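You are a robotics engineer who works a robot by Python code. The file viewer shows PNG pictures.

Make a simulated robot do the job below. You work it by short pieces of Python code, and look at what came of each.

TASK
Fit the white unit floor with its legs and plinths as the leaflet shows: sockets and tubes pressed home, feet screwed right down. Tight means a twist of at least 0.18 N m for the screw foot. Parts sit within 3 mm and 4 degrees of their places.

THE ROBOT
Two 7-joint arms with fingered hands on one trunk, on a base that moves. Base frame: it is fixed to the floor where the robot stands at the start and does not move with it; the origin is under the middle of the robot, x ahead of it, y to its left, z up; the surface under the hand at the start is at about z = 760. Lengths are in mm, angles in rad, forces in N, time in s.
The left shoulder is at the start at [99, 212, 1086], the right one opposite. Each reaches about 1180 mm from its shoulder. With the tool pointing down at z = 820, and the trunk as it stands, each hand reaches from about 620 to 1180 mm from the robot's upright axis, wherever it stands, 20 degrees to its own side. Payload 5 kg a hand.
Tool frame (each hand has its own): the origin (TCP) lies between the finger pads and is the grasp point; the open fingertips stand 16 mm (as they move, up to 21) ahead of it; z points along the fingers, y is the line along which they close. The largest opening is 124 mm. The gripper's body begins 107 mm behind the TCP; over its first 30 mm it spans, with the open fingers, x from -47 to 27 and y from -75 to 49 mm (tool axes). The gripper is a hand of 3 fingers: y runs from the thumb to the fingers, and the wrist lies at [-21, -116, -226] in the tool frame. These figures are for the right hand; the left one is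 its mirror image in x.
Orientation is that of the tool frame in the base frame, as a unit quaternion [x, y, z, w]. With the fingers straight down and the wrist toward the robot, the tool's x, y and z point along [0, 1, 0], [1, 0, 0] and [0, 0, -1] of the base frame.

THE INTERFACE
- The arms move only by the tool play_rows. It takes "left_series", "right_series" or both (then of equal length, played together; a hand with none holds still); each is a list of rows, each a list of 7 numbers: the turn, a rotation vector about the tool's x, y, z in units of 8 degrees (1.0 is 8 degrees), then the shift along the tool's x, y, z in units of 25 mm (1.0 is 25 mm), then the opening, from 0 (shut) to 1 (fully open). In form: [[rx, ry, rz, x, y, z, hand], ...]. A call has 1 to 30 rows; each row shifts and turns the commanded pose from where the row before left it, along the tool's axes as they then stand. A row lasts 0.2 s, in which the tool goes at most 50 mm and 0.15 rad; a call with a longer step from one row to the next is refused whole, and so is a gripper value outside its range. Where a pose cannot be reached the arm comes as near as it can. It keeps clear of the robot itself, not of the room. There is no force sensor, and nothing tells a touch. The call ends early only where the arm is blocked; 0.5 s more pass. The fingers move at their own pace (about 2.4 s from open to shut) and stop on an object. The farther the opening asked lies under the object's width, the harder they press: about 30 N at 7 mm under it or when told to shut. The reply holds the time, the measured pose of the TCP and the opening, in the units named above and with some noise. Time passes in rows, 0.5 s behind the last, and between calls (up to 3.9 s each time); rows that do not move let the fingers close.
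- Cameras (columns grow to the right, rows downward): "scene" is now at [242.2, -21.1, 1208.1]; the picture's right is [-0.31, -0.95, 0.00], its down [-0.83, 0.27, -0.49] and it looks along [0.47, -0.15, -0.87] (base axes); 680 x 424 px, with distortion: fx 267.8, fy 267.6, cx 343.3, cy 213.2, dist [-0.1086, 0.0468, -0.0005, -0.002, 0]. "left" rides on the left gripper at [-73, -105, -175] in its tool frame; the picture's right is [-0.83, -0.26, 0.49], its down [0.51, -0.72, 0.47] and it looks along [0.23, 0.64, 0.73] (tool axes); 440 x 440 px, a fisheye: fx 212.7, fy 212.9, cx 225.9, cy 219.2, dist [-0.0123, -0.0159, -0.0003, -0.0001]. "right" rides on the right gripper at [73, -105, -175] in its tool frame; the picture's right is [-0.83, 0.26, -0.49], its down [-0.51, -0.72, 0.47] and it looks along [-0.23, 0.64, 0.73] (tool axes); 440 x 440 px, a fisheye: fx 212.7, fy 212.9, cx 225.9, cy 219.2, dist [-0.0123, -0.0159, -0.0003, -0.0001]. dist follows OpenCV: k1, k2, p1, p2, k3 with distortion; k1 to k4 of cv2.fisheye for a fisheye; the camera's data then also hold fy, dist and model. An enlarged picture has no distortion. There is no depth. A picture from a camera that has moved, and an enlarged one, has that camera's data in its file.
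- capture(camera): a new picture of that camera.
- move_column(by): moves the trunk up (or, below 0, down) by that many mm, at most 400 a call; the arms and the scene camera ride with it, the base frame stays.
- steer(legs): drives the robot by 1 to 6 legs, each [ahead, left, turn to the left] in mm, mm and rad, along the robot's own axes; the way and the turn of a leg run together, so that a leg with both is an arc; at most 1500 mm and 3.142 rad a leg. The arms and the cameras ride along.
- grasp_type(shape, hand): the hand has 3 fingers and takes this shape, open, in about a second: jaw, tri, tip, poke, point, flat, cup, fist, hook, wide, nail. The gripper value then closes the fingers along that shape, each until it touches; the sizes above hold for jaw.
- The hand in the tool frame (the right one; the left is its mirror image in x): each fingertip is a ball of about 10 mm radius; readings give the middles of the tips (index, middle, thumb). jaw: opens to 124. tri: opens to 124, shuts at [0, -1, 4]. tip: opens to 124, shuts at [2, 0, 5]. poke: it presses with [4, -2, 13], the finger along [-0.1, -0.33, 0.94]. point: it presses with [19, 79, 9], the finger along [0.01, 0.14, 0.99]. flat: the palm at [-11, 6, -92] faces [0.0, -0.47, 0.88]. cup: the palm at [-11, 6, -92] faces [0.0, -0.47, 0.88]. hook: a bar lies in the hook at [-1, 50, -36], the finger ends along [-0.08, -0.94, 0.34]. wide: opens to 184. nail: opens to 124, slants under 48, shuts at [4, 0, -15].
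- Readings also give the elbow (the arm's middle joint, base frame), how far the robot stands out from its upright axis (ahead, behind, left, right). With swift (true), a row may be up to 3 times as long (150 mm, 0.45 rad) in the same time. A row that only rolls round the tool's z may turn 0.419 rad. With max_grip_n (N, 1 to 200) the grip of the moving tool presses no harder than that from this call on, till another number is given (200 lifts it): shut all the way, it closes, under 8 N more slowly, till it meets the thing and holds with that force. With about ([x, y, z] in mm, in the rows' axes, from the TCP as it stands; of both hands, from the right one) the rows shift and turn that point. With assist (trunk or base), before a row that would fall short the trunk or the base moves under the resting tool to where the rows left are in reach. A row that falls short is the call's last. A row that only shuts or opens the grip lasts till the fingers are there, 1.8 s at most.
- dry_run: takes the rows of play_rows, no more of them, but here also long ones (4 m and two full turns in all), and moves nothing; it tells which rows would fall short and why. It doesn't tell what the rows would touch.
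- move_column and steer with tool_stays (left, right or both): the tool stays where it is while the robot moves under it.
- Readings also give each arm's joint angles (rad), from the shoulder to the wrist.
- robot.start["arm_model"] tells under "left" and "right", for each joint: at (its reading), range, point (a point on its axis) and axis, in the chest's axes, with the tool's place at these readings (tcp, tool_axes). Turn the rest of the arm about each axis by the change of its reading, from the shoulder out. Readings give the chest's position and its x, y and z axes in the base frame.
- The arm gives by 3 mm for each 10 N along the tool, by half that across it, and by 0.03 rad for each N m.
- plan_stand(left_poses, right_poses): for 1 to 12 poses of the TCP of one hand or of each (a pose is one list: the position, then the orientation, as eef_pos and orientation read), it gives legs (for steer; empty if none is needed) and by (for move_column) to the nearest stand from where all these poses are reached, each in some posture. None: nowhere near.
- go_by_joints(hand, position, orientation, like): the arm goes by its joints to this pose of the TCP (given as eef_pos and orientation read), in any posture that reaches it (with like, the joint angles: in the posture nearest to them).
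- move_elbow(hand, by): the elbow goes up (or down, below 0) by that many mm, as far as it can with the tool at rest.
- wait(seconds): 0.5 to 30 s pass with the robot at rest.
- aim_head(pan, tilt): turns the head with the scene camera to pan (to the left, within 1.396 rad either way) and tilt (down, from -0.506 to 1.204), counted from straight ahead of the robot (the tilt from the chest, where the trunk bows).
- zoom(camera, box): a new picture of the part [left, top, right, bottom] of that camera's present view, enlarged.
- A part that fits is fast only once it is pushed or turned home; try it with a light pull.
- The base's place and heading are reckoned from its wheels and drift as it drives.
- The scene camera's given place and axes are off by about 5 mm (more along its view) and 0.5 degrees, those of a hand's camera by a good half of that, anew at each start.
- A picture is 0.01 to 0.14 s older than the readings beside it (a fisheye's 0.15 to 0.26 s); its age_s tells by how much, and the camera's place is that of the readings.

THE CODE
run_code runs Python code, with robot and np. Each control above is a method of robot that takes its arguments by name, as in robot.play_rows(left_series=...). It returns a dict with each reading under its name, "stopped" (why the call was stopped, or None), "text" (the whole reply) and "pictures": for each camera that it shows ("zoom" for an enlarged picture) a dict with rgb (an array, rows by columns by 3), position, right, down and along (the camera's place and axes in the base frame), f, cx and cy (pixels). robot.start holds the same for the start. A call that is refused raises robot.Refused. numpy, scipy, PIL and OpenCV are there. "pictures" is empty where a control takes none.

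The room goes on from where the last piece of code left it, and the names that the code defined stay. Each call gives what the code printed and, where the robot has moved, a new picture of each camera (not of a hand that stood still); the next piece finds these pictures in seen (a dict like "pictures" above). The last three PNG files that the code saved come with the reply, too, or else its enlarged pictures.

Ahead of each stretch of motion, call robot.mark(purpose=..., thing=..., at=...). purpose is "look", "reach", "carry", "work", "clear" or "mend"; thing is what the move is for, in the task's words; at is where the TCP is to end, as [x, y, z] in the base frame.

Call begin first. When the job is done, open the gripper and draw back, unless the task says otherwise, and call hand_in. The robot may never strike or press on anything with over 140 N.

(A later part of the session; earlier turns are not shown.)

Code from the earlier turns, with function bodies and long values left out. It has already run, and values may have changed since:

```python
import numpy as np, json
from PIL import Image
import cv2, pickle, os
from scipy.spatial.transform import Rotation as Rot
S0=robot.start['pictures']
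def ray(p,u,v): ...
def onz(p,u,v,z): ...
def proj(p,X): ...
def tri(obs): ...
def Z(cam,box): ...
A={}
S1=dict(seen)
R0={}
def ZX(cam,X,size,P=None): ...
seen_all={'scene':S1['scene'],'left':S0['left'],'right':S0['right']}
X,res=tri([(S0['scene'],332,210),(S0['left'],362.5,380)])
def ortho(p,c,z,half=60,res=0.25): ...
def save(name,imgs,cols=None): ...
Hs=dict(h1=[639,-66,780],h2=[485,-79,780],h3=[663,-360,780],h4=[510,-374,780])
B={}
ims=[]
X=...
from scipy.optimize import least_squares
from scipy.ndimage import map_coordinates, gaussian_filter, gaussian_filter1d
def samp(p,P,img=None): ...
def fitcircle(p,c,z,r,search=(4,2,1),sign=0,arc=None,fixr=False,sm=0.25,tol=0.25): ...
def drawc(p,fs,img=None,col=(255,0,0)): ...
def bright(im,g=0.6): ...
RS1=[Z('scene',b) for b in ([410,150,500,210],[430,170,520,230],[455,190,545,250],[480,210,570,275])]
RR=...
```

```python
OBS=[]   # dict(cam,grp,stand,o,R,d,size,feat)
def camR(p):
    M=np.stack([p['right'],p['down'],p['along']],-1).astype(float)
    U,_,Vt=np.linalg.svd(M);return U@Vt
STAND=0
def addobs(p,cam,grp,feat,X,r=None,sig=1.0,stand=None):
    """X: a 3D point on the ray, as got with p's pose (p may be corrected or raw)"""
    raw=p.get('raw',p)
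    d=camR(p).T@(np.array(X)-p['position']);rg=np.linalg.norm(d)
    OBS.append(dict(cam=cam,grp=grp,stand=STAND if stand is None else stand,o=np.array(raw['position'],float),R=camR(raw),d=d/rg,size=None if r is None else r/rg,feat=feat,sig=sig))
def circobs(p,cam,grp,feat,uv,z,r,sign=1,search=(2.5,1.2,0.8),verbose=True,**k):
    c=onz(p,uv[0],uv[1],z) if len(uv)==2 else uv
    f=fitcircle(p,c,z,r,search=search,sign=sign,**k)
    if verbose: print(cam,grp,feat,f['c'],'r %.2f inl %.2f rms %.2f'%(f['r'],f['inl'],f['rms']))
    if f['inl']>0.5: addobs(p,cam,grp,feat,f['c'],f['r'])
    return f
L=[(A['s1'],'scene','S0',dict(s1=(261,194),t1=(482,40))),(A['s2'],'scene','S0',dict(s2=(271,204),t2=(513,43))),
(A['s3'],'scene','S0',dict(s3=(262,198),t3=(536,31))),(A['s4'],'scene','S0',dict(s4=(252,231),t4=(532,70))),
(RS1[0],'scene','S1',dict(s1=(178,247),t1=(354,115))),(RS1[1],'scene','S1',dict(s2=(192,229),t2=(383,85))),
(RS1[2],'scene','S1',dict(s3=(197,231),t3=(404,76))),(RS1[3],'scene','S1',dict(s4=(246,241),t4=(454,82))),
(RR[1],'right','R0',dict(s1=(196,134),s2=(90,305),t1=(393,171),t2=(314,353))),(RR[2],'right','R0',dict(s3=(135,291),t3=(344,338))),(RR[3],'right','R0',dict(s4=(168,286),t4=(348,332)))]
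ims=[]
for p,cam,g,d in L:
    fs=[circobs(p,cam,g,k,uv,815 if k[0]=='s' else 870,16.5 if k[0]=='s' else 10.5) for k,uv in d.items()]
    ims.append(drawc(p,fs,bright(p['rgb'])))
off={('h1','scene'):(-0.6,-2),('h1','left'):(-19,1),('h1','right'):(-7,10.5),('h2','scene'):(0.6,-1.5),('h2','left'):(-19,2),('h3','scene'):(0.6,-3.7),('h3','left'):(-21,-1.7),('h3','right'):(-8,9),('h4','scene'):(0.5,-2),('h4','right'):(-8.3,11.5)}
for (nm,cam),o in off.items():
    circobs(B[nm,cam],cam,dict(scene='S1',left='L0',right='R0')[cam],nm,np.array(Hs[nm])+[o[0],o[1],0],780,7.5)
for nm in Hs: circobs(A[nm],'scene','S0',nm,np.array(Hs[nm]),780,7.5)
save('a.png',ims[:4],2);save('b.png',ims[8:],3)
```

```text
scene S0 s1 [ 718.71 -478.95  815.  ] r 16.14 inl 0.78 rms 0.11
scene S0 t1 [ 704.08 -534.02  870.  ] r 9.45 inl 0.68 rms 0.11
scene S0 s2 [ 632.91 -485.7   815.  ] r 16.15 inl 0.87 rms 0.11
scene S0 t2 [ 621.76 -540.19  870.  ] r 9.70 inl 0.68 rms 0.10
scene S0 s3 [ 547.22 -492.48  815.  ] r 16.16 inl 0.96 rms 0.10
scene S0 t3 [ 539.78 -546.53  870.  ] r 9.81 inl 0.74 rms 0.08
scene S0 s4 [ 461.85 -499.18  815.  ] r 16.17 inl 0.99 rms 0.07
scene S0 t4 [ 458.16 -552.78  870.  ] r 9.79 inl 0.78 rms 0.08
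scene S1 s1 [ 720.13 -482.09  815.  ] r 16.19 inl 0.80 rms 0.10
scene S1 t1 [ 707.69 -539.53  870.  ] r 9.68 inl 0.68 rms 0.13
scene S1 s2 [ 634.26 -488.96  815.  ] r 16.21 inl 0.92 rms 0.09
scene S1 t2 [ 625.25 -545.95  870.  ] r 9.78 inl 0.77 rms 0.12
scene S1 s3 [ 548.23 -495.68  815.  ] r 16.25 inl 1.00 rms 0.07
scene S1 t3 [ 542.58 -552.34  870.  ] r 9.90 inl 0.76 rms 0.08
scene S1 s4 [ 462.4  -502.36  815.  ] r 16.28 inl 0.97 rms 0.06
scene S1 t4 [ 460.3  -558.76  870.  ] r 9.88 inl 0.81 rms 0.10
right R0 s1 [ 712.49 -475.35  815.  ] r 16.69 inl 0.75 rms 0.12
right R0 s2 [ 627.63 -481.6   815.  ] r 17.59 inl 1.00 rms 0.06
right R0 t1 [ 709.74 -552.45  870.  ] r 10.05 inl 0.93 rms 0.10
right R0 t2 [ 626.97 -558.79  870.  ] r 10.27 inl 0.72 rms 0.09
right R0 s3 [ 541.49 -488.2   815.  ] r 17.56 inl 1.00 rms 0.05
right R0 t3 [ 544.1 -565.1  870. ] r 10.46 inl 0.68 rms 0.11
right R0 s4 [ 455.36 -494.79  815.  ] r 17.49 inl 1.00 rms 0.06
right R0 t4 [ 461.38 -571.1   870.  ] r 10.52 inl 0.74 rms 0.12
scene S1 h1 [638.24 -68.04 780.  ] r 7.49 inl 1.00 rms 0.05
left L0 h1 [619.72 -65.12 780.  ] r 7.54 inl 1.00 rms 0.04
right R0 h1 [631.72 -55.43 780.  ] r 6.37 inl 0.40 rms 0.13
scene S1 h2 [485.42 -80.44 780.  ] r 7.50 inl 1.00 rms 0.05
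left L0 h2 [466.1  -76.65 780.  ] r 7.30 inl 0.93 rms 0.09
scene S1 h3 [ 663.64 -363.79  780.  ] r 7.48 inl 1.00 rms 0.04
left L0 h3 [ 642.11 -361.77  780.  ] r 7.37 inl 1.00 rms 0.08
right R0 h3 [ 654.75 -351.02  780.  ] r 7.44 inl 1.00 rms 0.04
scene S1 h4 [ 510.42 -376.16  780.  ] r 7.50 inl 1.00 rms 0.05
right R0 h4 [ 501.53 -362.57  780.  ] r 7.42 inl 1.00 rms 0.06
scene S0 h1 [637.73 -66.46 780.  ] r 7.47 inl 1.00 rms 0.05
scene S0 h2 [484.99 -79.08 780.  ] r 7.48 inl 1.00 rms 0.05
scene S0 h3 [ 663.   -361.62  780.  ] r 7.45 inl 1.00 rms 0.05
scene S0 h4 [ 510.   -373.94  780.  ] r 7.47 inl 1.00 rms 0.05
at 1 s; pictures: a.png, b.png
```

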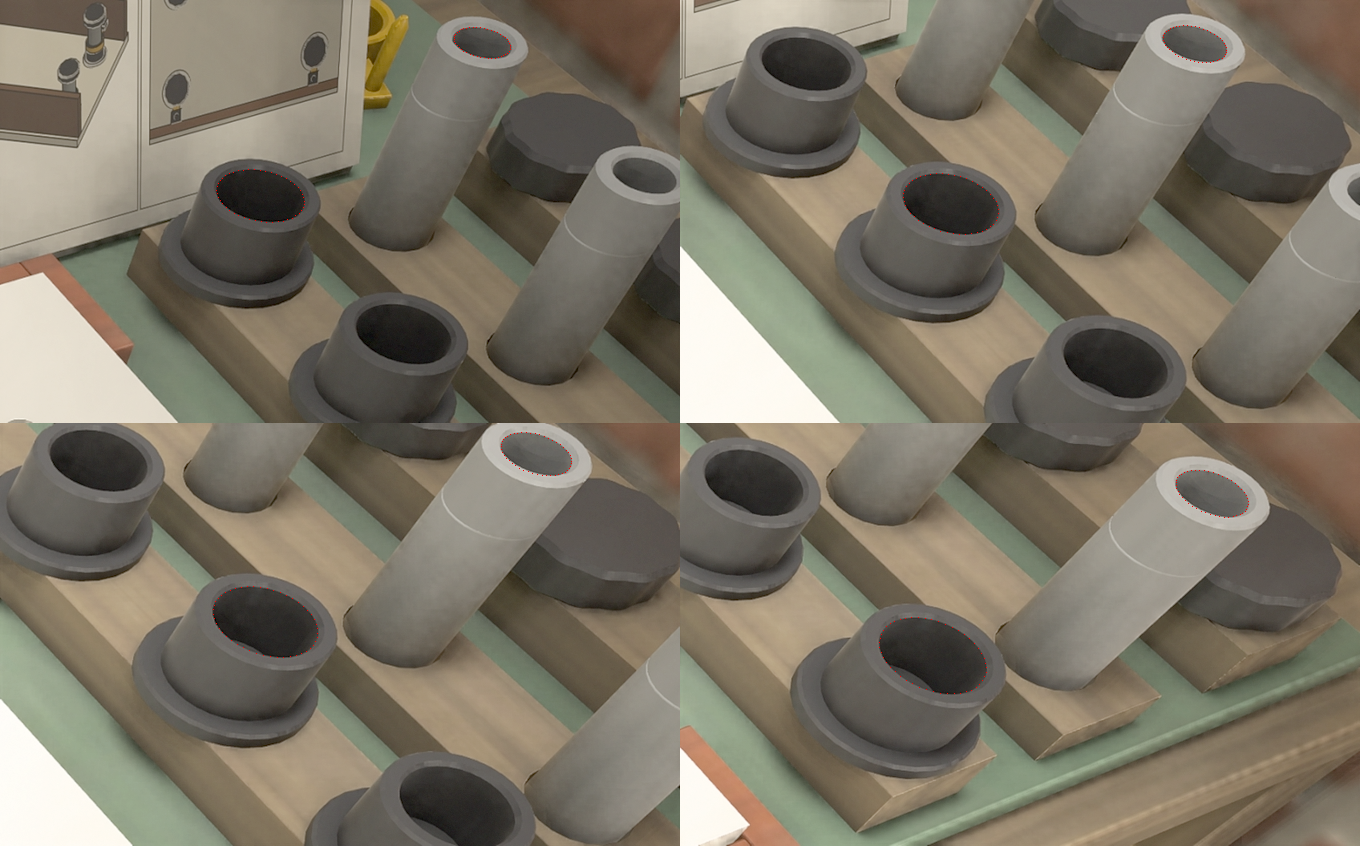

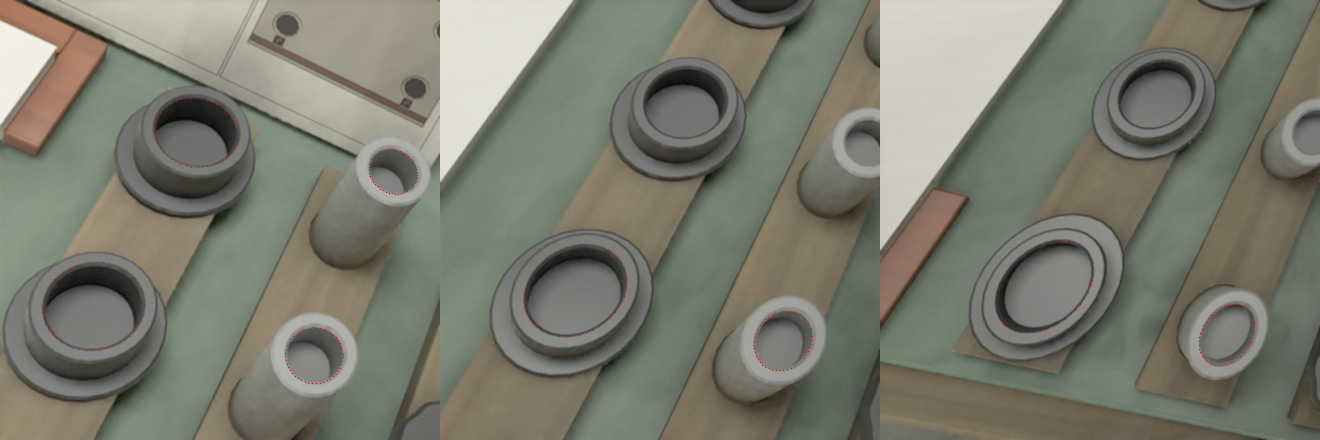

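```python
PRI=dict(scene=(np.array([4,4,7.]),np.radians(0.5)),left=(np.array([2.5,2.5,4.]),np.radians(0.3)),right=(np.array([2.5,2.5,4.]),np.radians(0.3)))
GSIG=dict(scene=(0.3,0.0005),left=(0.4,0.001),right=(0.4,0.001))
ZGRP=lambda f: {'h':'zh','s':'zs','t':'zt','f':'zf','c':'zh','r':'zr'}.get(f[0]) if len(f)==2 else None
CAL={c:np.zeros(6) for c in PRI};GRP={};FEAT={};ST={0:np.zeros(3)}
EXTRA=[]
def standT(s):
    a=s[2];return Rot.from_rotvec([0,0,a]).as_matrix(),np.array([s[0],s[1],0])
def campose(o,R,cal,g=np.zeros(6),s=np.zeros(3)):
    o2=o+R@(cal[:3]+g[:3]);R2=R@Rot.from_rotvec(cal[3:]+g[3:]).as_matrix()
    Rs,ts=standT(s);return Rs@o2+ts,Rs@R2
def BA(verbose=True,ref=0):
    feats=sorted({o['feat'] for o in OBS});grps=sorted({(o['cam'],o['grp']) for o in OBS});sts=sorted({o['stand'] for o in OBS}-{ref})
    for f in feats:
        if f not in FEAT:
            o=[o for o in OBS if o['feat']==f][0];d=o['R']@o['d'];FEAT[f]=o['o']+d*(820-o['o'][2])/d[2]
    cams=list(PRI);zg=sorted({ZGRP(f) for f in feats}-{None})
    x0=np.r_[np.concatenate([CAL[c] for c in cams]),np.concatenate([GRP.get(g,np.zeros(6)) for g in grps]),np.concatenate([FEAT[f] for f in feats]),
             np.concatenate([ST.get(s,np.zeros(3)) for s in sts]+[np.zeros(0)]),7.5]
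    gi={g:i for i,g in enumerate(grps)};fi={f:i for i,f in enumerate(feats)}
    def un(x):
        i=18;cal={c:x[6*k:6*k+6] for k,c in enumerate(cams)}
        G=x[i:i+6*len(grps)].reshape(-1,6);i+=6*len(grps)
        F=x[i:i+3*len(feats)].reshape(-1,3);i+=3*len(feats)
        S={s:x[i+3*k:i+3*k+3] for k,s in enumerate(sts)};S[ref]=np.zeros(3)
        return cal,G,F,S,x[-1]
    oo=np.array([o['o'] for o in OBS]);RR_=np.array([o['R'] for o in OBS]);dd=np.array([o['d'] for o in OBS]);sg=np.array([o['sig'] for o in OBS])
    ci=np.array([cams.index(o['cam']) for o in OBS]);gg=np.array([gi[o['cam'],o['grp']] for o in OBS]);ff=np.array([fi[o['feat']] for o in OBS])
    ss=[o['stand'] for o in OBS]
    hs=np.array([o['feat'][0]=='h' and len(o['feat'])==2 and o['size'] is not None for o in OBS]);sz=np.array([o['size'] or 0 for o in OBS])
    def geo(x):
        cal,G,F,S,rh=un(x)
        C=x[:18].reshape(3,6)[ci]+G[gg]
        o2=oo+np.einsum('nij,nj->ni',RR_,C[:,:3]);d2=np.einsum('nij,nj->ni',RR_,Rot.from_rotvec(C[:,3:]).apply(dd))
        Sa=np.array([S[s] for s in ss]);Rz=Rot.from_rotvec(np.c_[0*Sa[:,:2],Sa[:,2]])
        o2=Rz.apply(o2)+np.c_[Sa[:,:2],0*Sa[:,0]];d2=Rz.apply(d2)
        v=F[ff]-o2
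        return np.cross(v,d2),np.linalg.norm(v,axis=1)
    def res(x):
        cal,G,F,S,rh=un(x);e,rg=geo(x)
        r=[(e/(0.25*sg[:,None])).ravel(),((sz*rg-rh)/0.1)[hs]]
        for c in cams: r+= [cal[c][:3]/PRI[c][0],cal[c][3:]/PRI[c][1]]
        for g,i in gi.items(): r+=[G[i,:3]/GSIG[g[0]][0],G[i,3:]/GSIG[g[0]][1]]
        for z in zg:
            zz=np.array([F[fi[f],2] for f in feats if ZGRP(f)==z]);r.append((zz-zz.mean())/0.15)
        for s in sts: r.append(S[s]/np.array([30,30,0.05]))
        r.append((F-np.array([600,-200,820])).ravel()/3000)
        for ex in EXTRA: r.append(np.atleast_1d(ex({f:F[i] for f,i in fi.items()})))
        return np.concatenate(r)
    sc=np.ones(len(x0));n=18+6*len(grps);sc[:n]=np.tile([1,1,1,.002,.002,.002],n//6)
    o=least_squares(res,x0,x_scale=sc,loss='soft_l1',f_scale=2.5)
    cal,G,F,S,rh=un(o.x)
    for c in cams: CAL[c]=cal[c].copy()
    for g,i in gi.items(): GRP[g]=G[i].copy()
    for f,i in fi.items(): FEAT[f]=F[i].copy()
    for s in S: ST[s]=S[s].copy()
    cov=np.linalg.pinv(o.jac.T@o.jac);sd=np.sqrt(np.diag(cov));_,_,Fs,_,_=un(sd)
    e,_=geo(o.x);e=np.linalg.norm(e,axis=1)
    print('cost %.1f n %d rms %.2f hole r %.2f'%(o.cost,len(OBS),np.sqrt((e**2).mean()),rh))
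    for c in cams: print(c,CAL[c][:3],np.degrees(CAL[c][3:]))
    for s in sts: print('stand',s,ST[s][:2],np.degrees(ST[s][2]))
    if verbose:
        for f in feats:
            if verbose is True or f[0] in verbose: print(f,FEAT[f],'sd',Fs[fi[f]])
    print('worst',[(OBS[i]['cam'],OBS[i]['grp'],OBS[i]['feat'],round(e[i],2)) for i in np.argsort(-e)[:6]])
    print('grp max',max((np.abs(G[i,:3]).max(),g) for g,i in gi.items()),max((np.degrees(np.abs(G[i,3:]).max()),g) for g,i in gi.items()))
def cor(p,cam,grp=None,stand=None):
    raw=p.get('raw',p);q=dict(raw);q['raw']=raw
    o,R=campose(np.array(raw['position'],float),camR(raw),CAL[cam],GRP.get((cam,grp),np.zeros(6)),ST.get(STAND if stand is None else stand,np.zeros(3)))
    q['position']=o;q['right']=R[:,0];q['down']=R[:,1];q['along']=R[:,2];return q
BA()
```

```text
cost 8.6 n 37 rms 0.11 hole r 7.27
scene [-0.45  0.99 -4.81] [-0.21  0.11  0.26]
left [ 0.04 -1.33  3.47] [ 0.06 -0.17 -0.17]
right [-1.62  1.75 -0.98] [ 0.05 -0.15 -0.03]
h1 [624.17 -65.26 792.08] sd [2.74 2.19 3.38]
h2 [475.08 -76.87 792.08] sd [2.1  2.13 3.39]
h3 [ 646.86 -353.46  792.07] sd [2.85 2.38 3.38]
h4 [ 497.73 -365.06  792.09] sd [2.17 2.35 3.38]
s1 [ 706.3  -473.87  821.03] sd [3.15 2.71 3.21]
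s2 [ 622.17 -480.47  821.03] sd [2.72 2.68 3.2 ]
s3 [ 537.5  -487.06  821.02] sd [2.33 2.67 3.2 ]
s4 [ 452.92 -493.61  821.01] sd [2.01 2.68 3.2 ]
t1 [ 712.34 -551.22  860.15] sd [3.19 2.96 3.02]
t2 [ 627.84 -557.81  860.11] sd [2.75 2.93 3.02]
t3 [ 543.21 -564.39  860.1 ] sd [2.36 2.92 3.01]
t4 [ 458.75 -570.75  860.14] sd [2.05 2.93 3.  ]
worst [('right', 'R0', 's1', np.float64(0.32)), ('right', 'R0', 's2', np.float64(0.31)), ('right', 'R0', 's3', np.float64(0.18)), ('scene', 'S0', 's1', np.float64(0.17)), ('scene', 'S0', 's2', np.float64(0.16)), ('scene', 'S1', 's1', np.float64(0.14))]
grp max (np.float64(0.06805106438129303), ('scene', 'S0')) (np.float64(0.008140970294501912), ('scene', 'S0'))
at 1 s; pictures: none, as the robot has not moved
```

```python
s0=cor(S0['scene'],'scene','S0');s1=cor(S1['scene'],'scene','S1');l0=cor(S0['left'],'left','L0');r0=cor(S0['right'],'right','R0')
def T(name,*o):
    X,res=tri(o);print(name,X,res);return X
T('leaf top left',(s1,287,97),(r0,100,66),(l0,291,148))
T('leaf top right',(s1,431,77),(r0,243,135))
T('leaf bot left',(s0,332,114),(s1,320,221),(l0,351,266),(r0,57,174))
T('leaf back left',(s0,306,73),(s1,294,182),(l0,309,208))
T('ring1',(s0,240,159),(s1,229,268),(l0,276,341))
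T('ring2',(s0,235,94),(s1,227,203),(l0,251,258),(r0,54,116))
for nm,p,uv in [('tab FL',s0,(135,361)),('tab FR',s0,(613,158)),('tab BL',s1,(128,224)),('tab B',s1,(300,175)),('mat FL',s0,(158,334)),('tab FRr',r0,(200,386))]:
    print(nm,onz(p,*uv,771))
def topview(p,z,x=(330,1000),y=(-800,330),res=1.0):
    xs=np.arange(x[1],x[0],-res);ys=np.arange(y[1],y[0],-res)
    GX,GY=np.meshgrid(xs,ys,indexing='ij')
    uv=proj(p,np.stack([GX.ravel(),GY.ravel(),np.full(GX.size,z)],-1)).reshape(GX.shape+(2,)).astype(np.float32)
    im=bright(cv2.remap(np.ascontiguousarray(p['rgb']),uv[...,0],uv[...,1],cv2.INTER_CUBIC),0.75)
    for X in range(int(np.ceil(x[0]/100))*100,int(x[1]),100):
        i=int((x[1]-X)/res);im[i,::4]=(255,0,0);cv2.putText(im,str(X),(2,i-2),0,0.4,(255,255,0))
    for Y in range(int(np.ceil(y[0]/100))*100,int(y[1]),100):
        j=min(int((y[1]-Y)/res),im.shape[1]-1);im[::4,j]=(255,0,0);cv2.putText(im,str(Y),(j+2,12),0,0.4,(255,255,0))
    return im
save('a.png',topview(s0,774));save('b.png',topview(r0,774));save('c.png',topview(l0,774))
```

```text
leaf top left [ 885.51 -145.5  1035.98] [1.45 0.83 0.81]
leaf top right [ 905.69 -560.01 1041.34] [1.28 1.28]
leaf bot left [ 729.77 -159.39  773.56] [ 7.57  2.99  2.07 12.34]
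leaf back left [ 936.49 -144.33  766.91] [1.86 2.64 4.5 ]
ring1 [651.46  67.43 791.6 ] [0.61 1.24 0.69]
ring2 [882.61  55.39 784.51] [0.67 1.62 1.6  1.56]
tab FL [329.85 280.97 771.  ]
tab FR [ 413.78 -734.74  771.  ]
tab BL [915.3  315.94 771.  ]
tab B [ 960.95 -167.58  771.  ]
mat FL [358.71 247.24 771.  ]
tab FRr [ 414.73 -756.16  771.  ]
at 1 s; pictures: a.png, b.png, c.png
```

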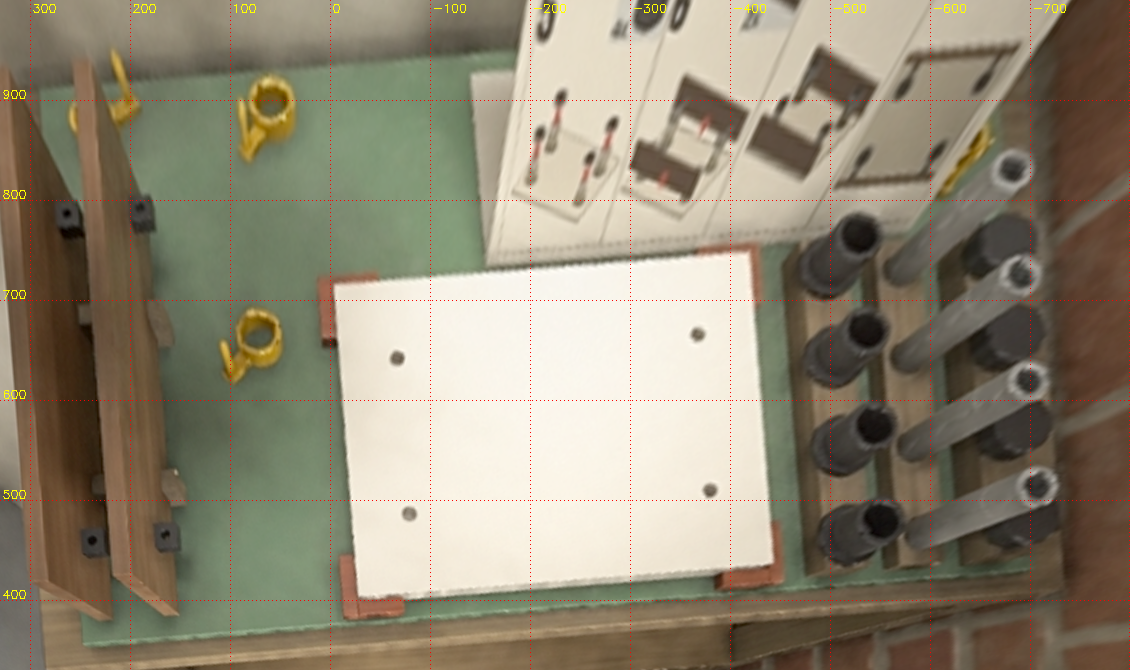

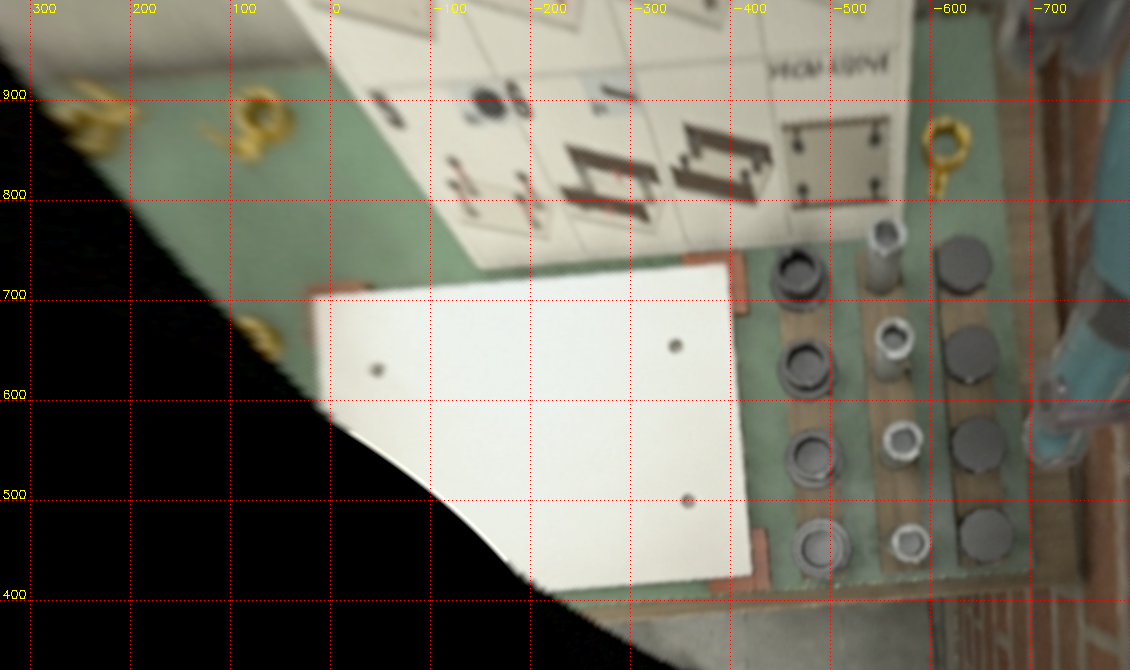

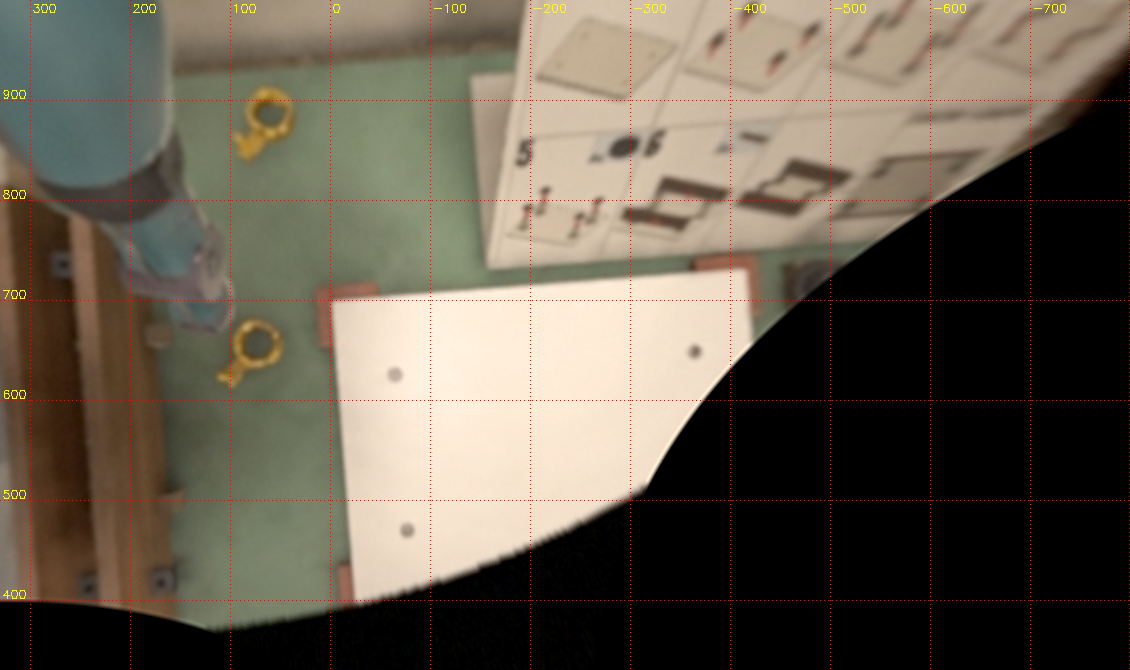

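```python
L1={}
L1['ring1']=ZX('left',[651,67,785],50);L1['ring2']=ZX('left',[882,55,785],50)
L1['pl']=Z('left',[170,300,290,435])
R1={};R1['ring23']=Z('right',[15,90,75,150]);R1['wall']=Z('right',[180,130,300,250])
S1z={}
S1z['ring1']=ZX('scene',[645,72,785],80);S1z['ring2']=ZX('scene',[872,60,785],80);S1z['ring3']=ZX('scene',[880,220,785],90)
S1z['plA']=Z('scene',[95,200,215,300]);S1z['plB']=Z('scene',[85,330,225,424]);S1z['corner']=Z('scene',[400,0,600,160])
save('a.png',[bright(p['rgb'],0.75) for p in (L1['ring1'],L1['ring2'],L1['pl'],R1['ring23'],R1['wall'])],3)
save('b.png',[bright(S1z[k]['rgb'],0.75) for k in ('ring1','ring2','ring3','plA','plB','corner')],2)
save('c.png',[bright(A[k]['rgb'],0.75) for k in ('ring2','ring3','plA','plB')],2)
```

```text
at 1 s; pictures: a.png, b.png, c.png
```

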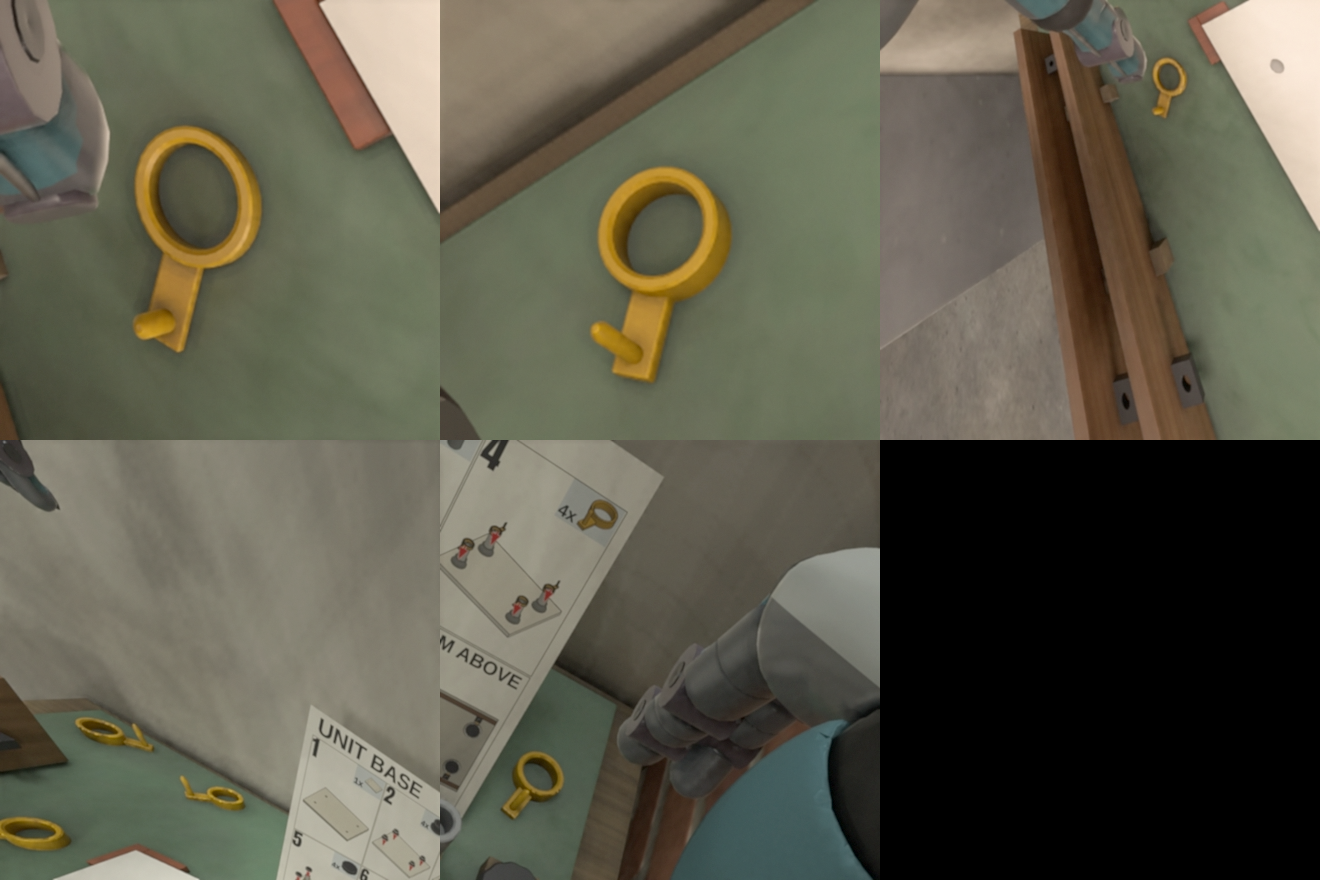

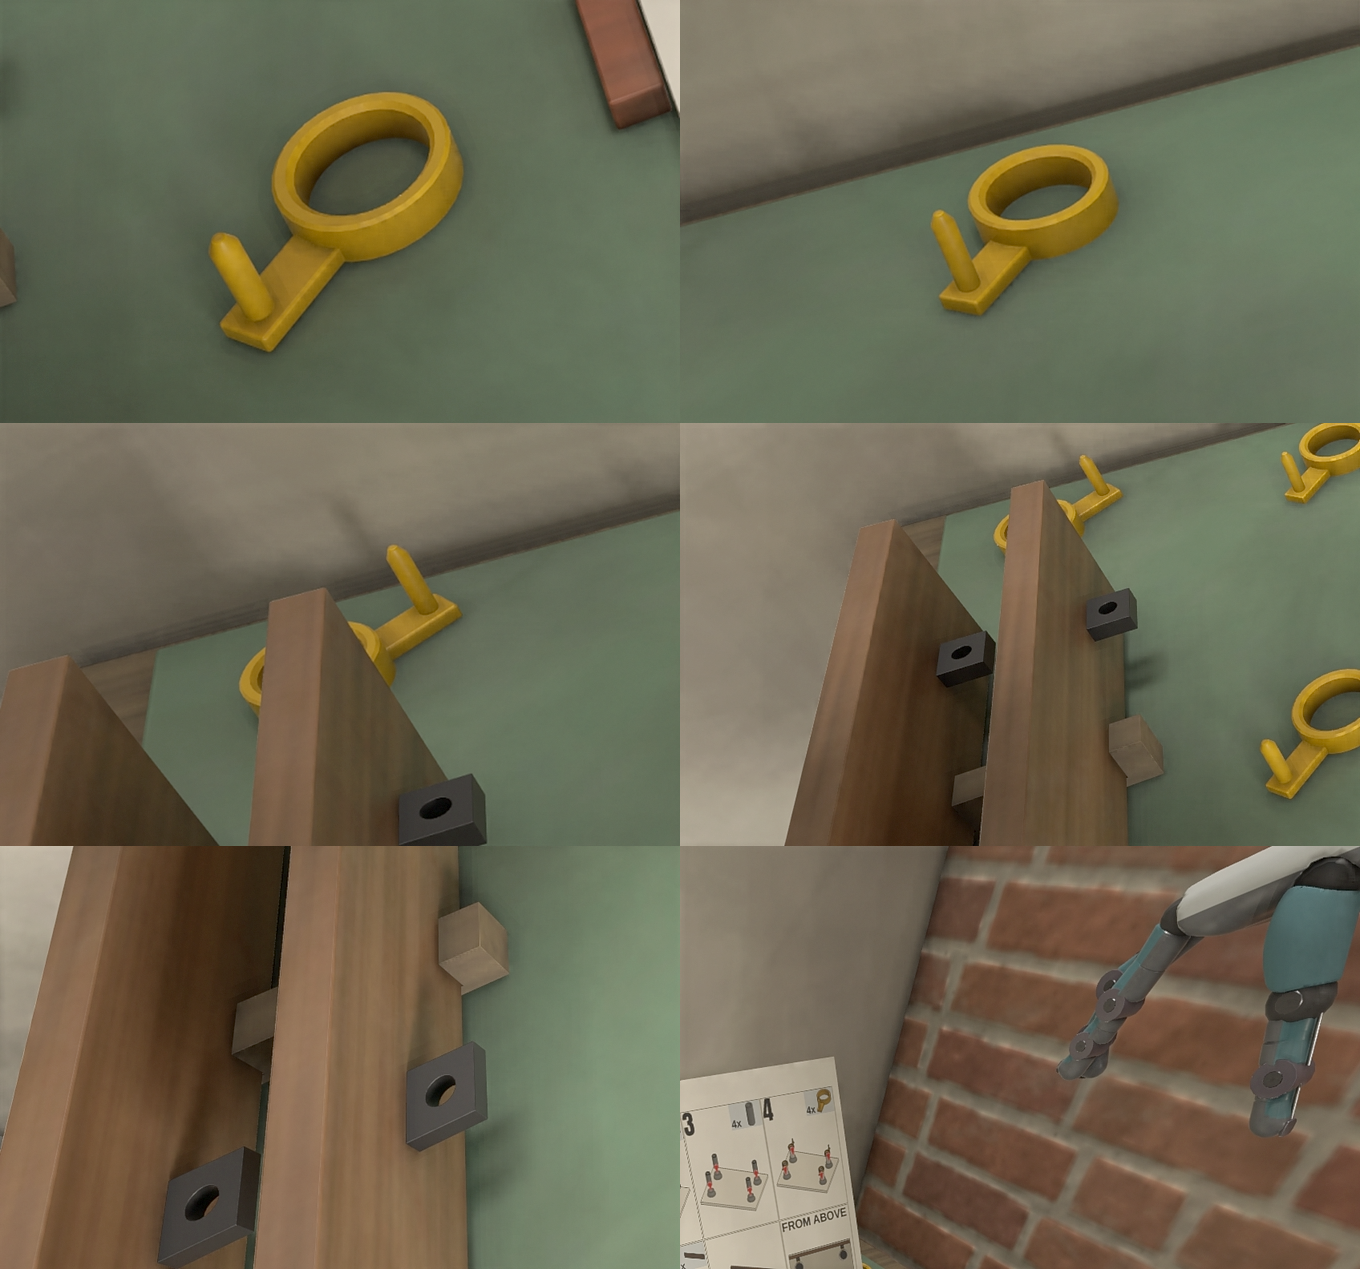

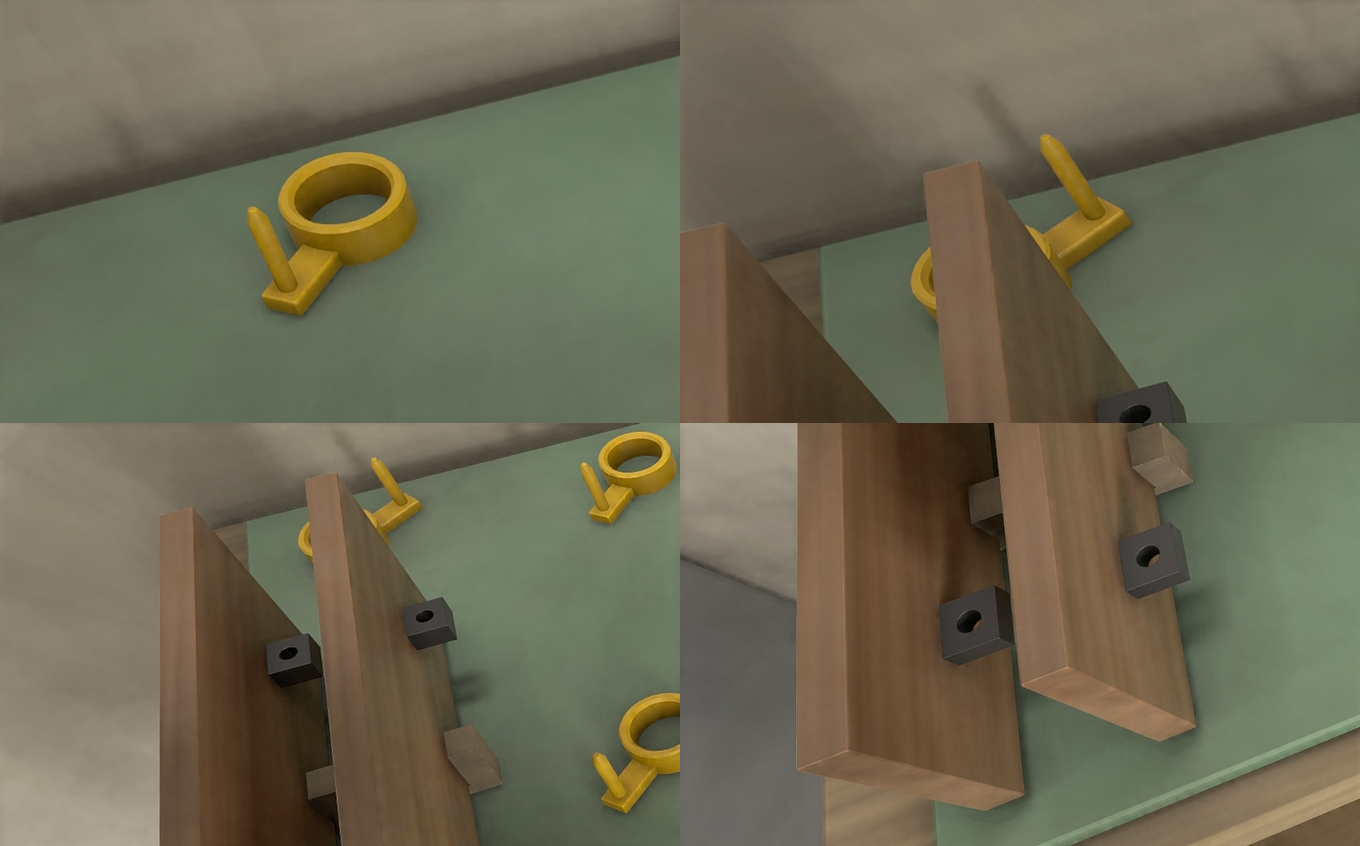

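```python
cS0=lambda p:cor(p,'scene','S0',0);cS1=lambda p:cor(p,'scene','S1',0);cL0=lambda p:cor(p,'left','L0',0);cR0=lambda p:cor(p,'right','R0',0)
a1,a2,a3=cL0(L1['ring1']),cL0(L1['ring2']),cL0(L1['pl']);b1=cS1(S1z['ring1']);b2=cS1(S1z['ring2']);b3=cS1(S1z['ring3']);rr=cR0(R1['ring23'])
T('ring1 top',(a1,194,195),(b1,362,161));T('pin1 tip',(a1,141,327),(b1,222,238));T('arm1 corner bottom',(a1,182,351),(b1,270,351));T('pin1 base',(a1,163,321),(b1,257,309))
T('ring2 top',(a2,219,231),(b2,359,188),(cS0(A['ring2']),343,193));T('pin2 tip',(a2,158,329),(b2,259,213),(cS0(A['ring2']),253,209),(rr,182,337))
T('pin3 tip',(b3,394,125),(cS0(A['ring3']),365,137),(rr,134,285)); T('ring3',(rr,98,286),(cS0(A['ring3']),300,270))
pa=cS0(A['plA']);pb=cS0(A['plB']);qa=cS1(S1z['plA']);qb=cS1(S1z['plB'])
T('eye inner near',(a3,307,383),(pb,468,133),(qb,440,244));T('eye outer near',(a3,246,400),(pb,289,198),(qb,203,355));T('eye outer far',(a3,172,64),(pa,288,231),(qa,281,229))
print('eye inner far',onz(pa,424,193,835),onz(qa,428,184,835))
T('outer top far-left',(a3,134,30),(pa,160,92),(qa,181,105));T('inner top far-left',(a3,172,33),(pa,306,56),(qa,331,64))
print('bottom near inner',onz(pb,516,303,775),onz(pb,481,319,775),'outer',onz(pb,344,372,775),onz(pb,307,388,775))
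for z in (860,865,870,875,880): print(z,'top near inner',onz(pb,388,243,z),onz(pb,341,261,z),'outer',onz(pb,168,327,z),onz(pb,117,345,z),'far',onz(pa,338,50,z),onz(pa,192,83,z))
print('table back edge',onz(a2,0,205,772),onz(a2,335,0,772),'mat',onz(a2,0,243,775),onz(a2,375,0,775))
# wall corner
co=cS1(S1z['corner'])
d1=ray(co,268,5);d2=ray(co,192,300);print(d1[:2]/np.linalg.norm(d1[:2]),d2[:2]/np.linalg.norm(d2[:2]),co['position'])
for uv in [(395,76),(350,108),(300,160)]:
    d=ray(r0,*uv);print(d[:2]/np.linalg.norm(d[:2]),r0['position'])
save('a.png',cv2.resize(bright(S0['right']['rgb'],0.7),None,fx=2.5,fy=2.5,interpolation=cv2.INTER_CUBIC))
```

```text
ring1 top [654.33  69.07 786.45] [0.14 0.14]
pin1 tip [623.3   96.62 809.3 ] [0.16 0.16]
arm1 corner bottom [613.68  96.8  775.09] [0.31 0.31]
pin1 base [623.31  98.06 780.18] [0.45 0.45]
ring2 top [876.65  55.63 787.75] [0.07 0.19 0.14]
pin2 tip [844.23  80.52 809.67] [0.27 0.56 0.45 1.12]
pin3 tip [888.13 196.59 809.28] [0.28 0.6  0.87]
ring3 [861.54 230.4  787.22] [0.57 0.57]
eye inner near [437.97 142.34 826.28] [0.13 0.11 0.2 ]
eye outer near [433.14 206.92 826.17] [0.35 0.19 0.25]
eye outer far [720.45 229.24 826.17] [0.33 0.27 0.37]
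eye inner far [714.76 160.79 835.  ] [716.23 160.6  835.  ]
outer top far-left [778.63 260.61 870.67] [0.53 0.41 0.22]
inner top far-left [739.71 176.02 899.31] [3.56 1.66 2.61]
bottom near inner [385.08 150.52 775.  ] [383.19 164.21 775.  ] outer [379.72 215.93 775.  ] [378.18 229.5  775.  ]
860 top near inner [389.69 155.76 860.  ] [388.46 170.54 860.  ] outer [384.19 222.96 860.  ] [383.45 237.87 860.  ] far [801.57 187.03 860.  ] [798.26 255.41 860.  ]
865 top near inner [387.55 153.26 865.  ] [386.34 167.84 865.  ] outer [382.13 219.51 865.  ] [381.4  234.21 865.  ] far [793.58 184.1  865.  ] [790.31 251.5  865.  ]
870 top near inner [385.41 150.77 870.  ] [384.22 165.14 870.  ] outer [380.07 216.06 870.  ] [379.35 230.55 870.  ] far [785.59 181.16 870.  ] [782.37 247.59 870.  ]
875 top near inner [383.28 148.28 875.  ] [382.1  162.43 875.  ] outer [378.01 212.61 875.  ] [377.3  226.89 875.  ] far [777.6  178.22 875.  ] [774.42 243.69 875.  ]
880 top near inner [381.14 145.78 880.  ] [379.98 159.73 880.  ] outer [375.95 209.16 880.  ] [375.25 223.23 880.  ] far [769.61 175.28 880.  ] [766.48 239.78 880.  ]
table back edge [938.34 135.81 772.  ] [944.81 -12.34 772.  ] mat [921.85 138.95 775.  ] [934.59 -25.3  775.  ]
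[ 0.73 -0.69] [ 0.73 -0.69] [ 254.67  -30.11 1236.62]
[ 0.92 -0.39] [ 469.14 -519.7  1265.56]
[ 0.93 -0.36] [ 469.14 -519.7  1265.56]
[ 0.93 -0.38] [ 469.14 -519.7  1265.56]
at 1 s; pictures: a.png
```

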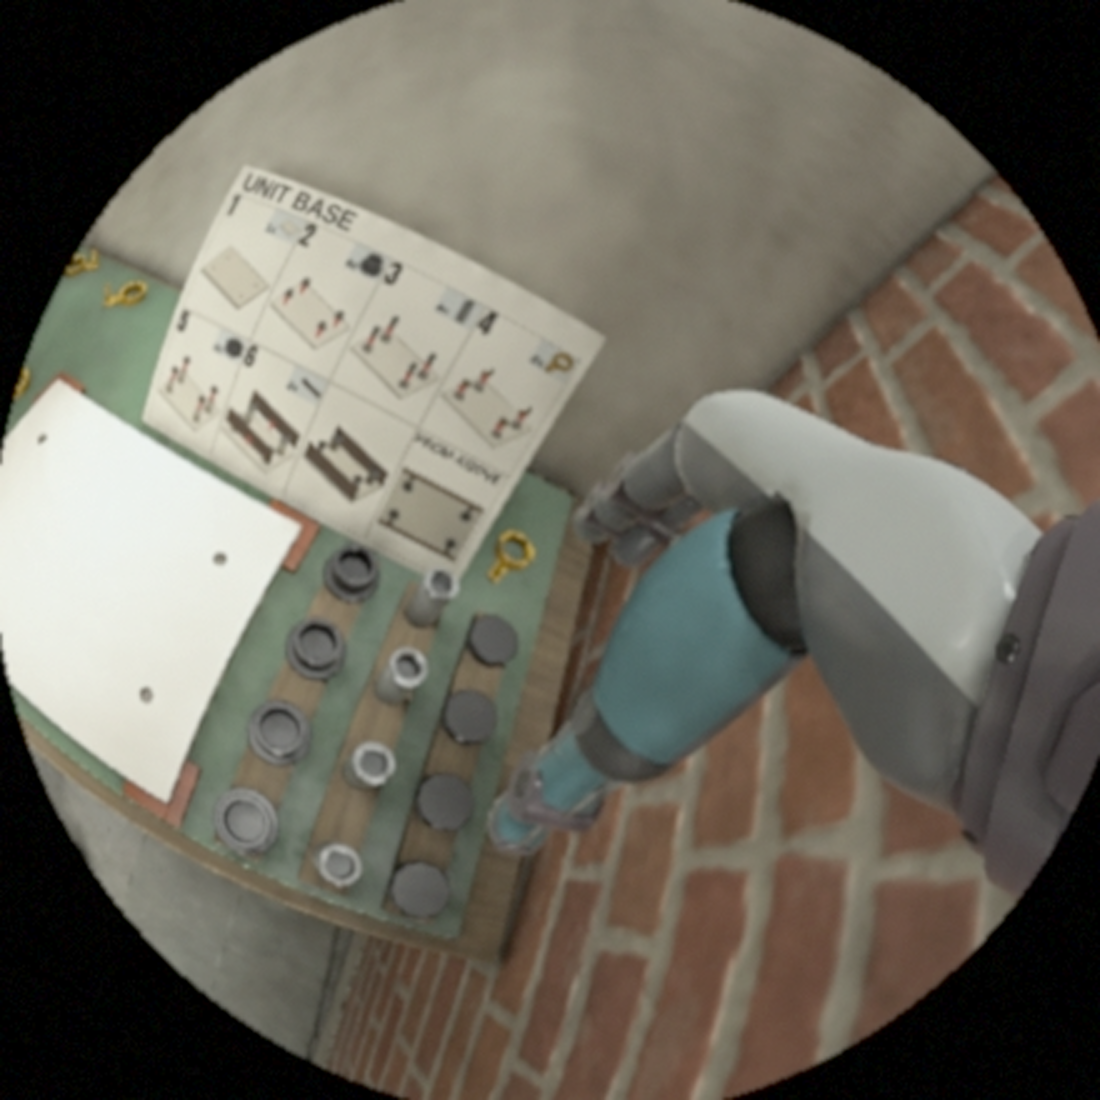

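```python
for uv in [(131,400),(127,420),(135,378)]: print('floor line',onz(r0,*uv,0))
R_DOWN=np.array([[0,1,0],[1,0,0],[0,0,-1.]]).T
def Ry(yaw): return Rot.from_euler('z',yaw,degrees=True).as_matrix()@R_DOWN
def pose(X,yaw): return [float(a) for a in X]+[float(a) for a in Rot.from_matrix(Ry(yaw)).as_quat()]
rp=[pose([453,-494,810],5),pose([706,-474,810],5),pose([465,-645,810],0),pose([850,-615,783],0),pose([475,-77,810],45),pose([624,-65,810],45),pose([475,-77,900],120),pose([475,-77,900],-30),pose([498,-365,900],100),pose([498,-365,900],-60),pose([459,-571,960],5)]
lp=[pose([654,69,783],0),pose([877,55,783],-60),pose([861,230,783],-30),pose([580,175,855],-85),pose([415,-227,880],5),pose([475,-77,900],0)]
for a,b in [(lp,rp),(None,rp),(lp,None)]:
    try:
        kw={}
        if a: kw['left_poses']=a
        if b: kw['right_poses']=b
        r=robot.plan_stand(**kw);print(r['text'])
    except Exception as e: print('ERR',e)
STATE=r if 'right_eef_pos' in r else robot.start
print(r.keys())
def rowfor(p0,R0_,p1,R1_,g):
    rv=Rot.from_matrix(R0_.T@R1_).as_rotvec();sh=R0_.T@(np.array(p1)-p0)
    return [float(a) for a in np.r_[np.degrees(rv)/8,sh/25,g]]
p0=np.array(robot.start['right_eef_pos']);R0_=Rot.from_quat(robot.start['right_orientation']).as_matrix()
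for X,y in [([453,-494,810],5),([475,-77,810],45)]:
    r=robot.dry_run(right_series=[rowfor(p0,R0_,X,Ry(y),0.5)]);print(r['text']);print({k:v for k,v in r.items() if k!='text'})
```

```text
floor line [  91.52 -761.04    0.  ]
floor line [ -67.34 -777.15    0.  ]
floor line [ 245.47 -739.6     0.  ]
legs: [[-75.0, 0.0, 0.0]]
by: -200.0
legs: [[-75.0, -75.0, 0.0]]
by: 0.0
legs: []
by: 0.0
dict_keys(['stopped', 'text', 'legs', 'by', 'pictures'])
every row is in reach
right fingertips at the last pose, as now bent (base frame): [[524.0, -478.0, 806.0], [527.0, -502.0, 805.0], [382.0, -499.0, 808.0]]
{'stopped': None, 'every row is in reach': '', 'right fingertips at the last pose, as now bent (base frame)': [[524.0, -478.0, 806.0], [527.0, -502.0, 805.0], [382.0, -499.0, 808.0]], 'pictures': {}}
right hand would fall short: row 1 (row 1: joint 2, 7 at its end (1 is at the shoulder); short by 263.0 mm and 0.349 rad; the last pose is in reach with the trunk moved by 100.0 mm; with assist the robot looks for a place from which the rows are in reach)
right fingertips at the last pose, as now bent (base frame): [[520.0, -19.0, 806.0], [538.0, -36.0, 805.0], [425.0, -127.0, 808.0]]
{'stopped': None, 'right hand would fall short': 'row 1 (row 1: joint 2, 7 at its end (1 is at the shoulder); short by 263.0 mm and 0.349 rad; the last pose is in reach with the trunk moved by 100.0 mm; with assist the robot looks for a place from which the rows are in reach)', 'right fingertips at the last pose, as now bent (base frame)': [[520.0, -19.0, 806.0], [538.0, -36.0, 805.0], [425.0, -127.0, 808.0]], 'pictures': {}}
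at 1 s; pictures: scene
```

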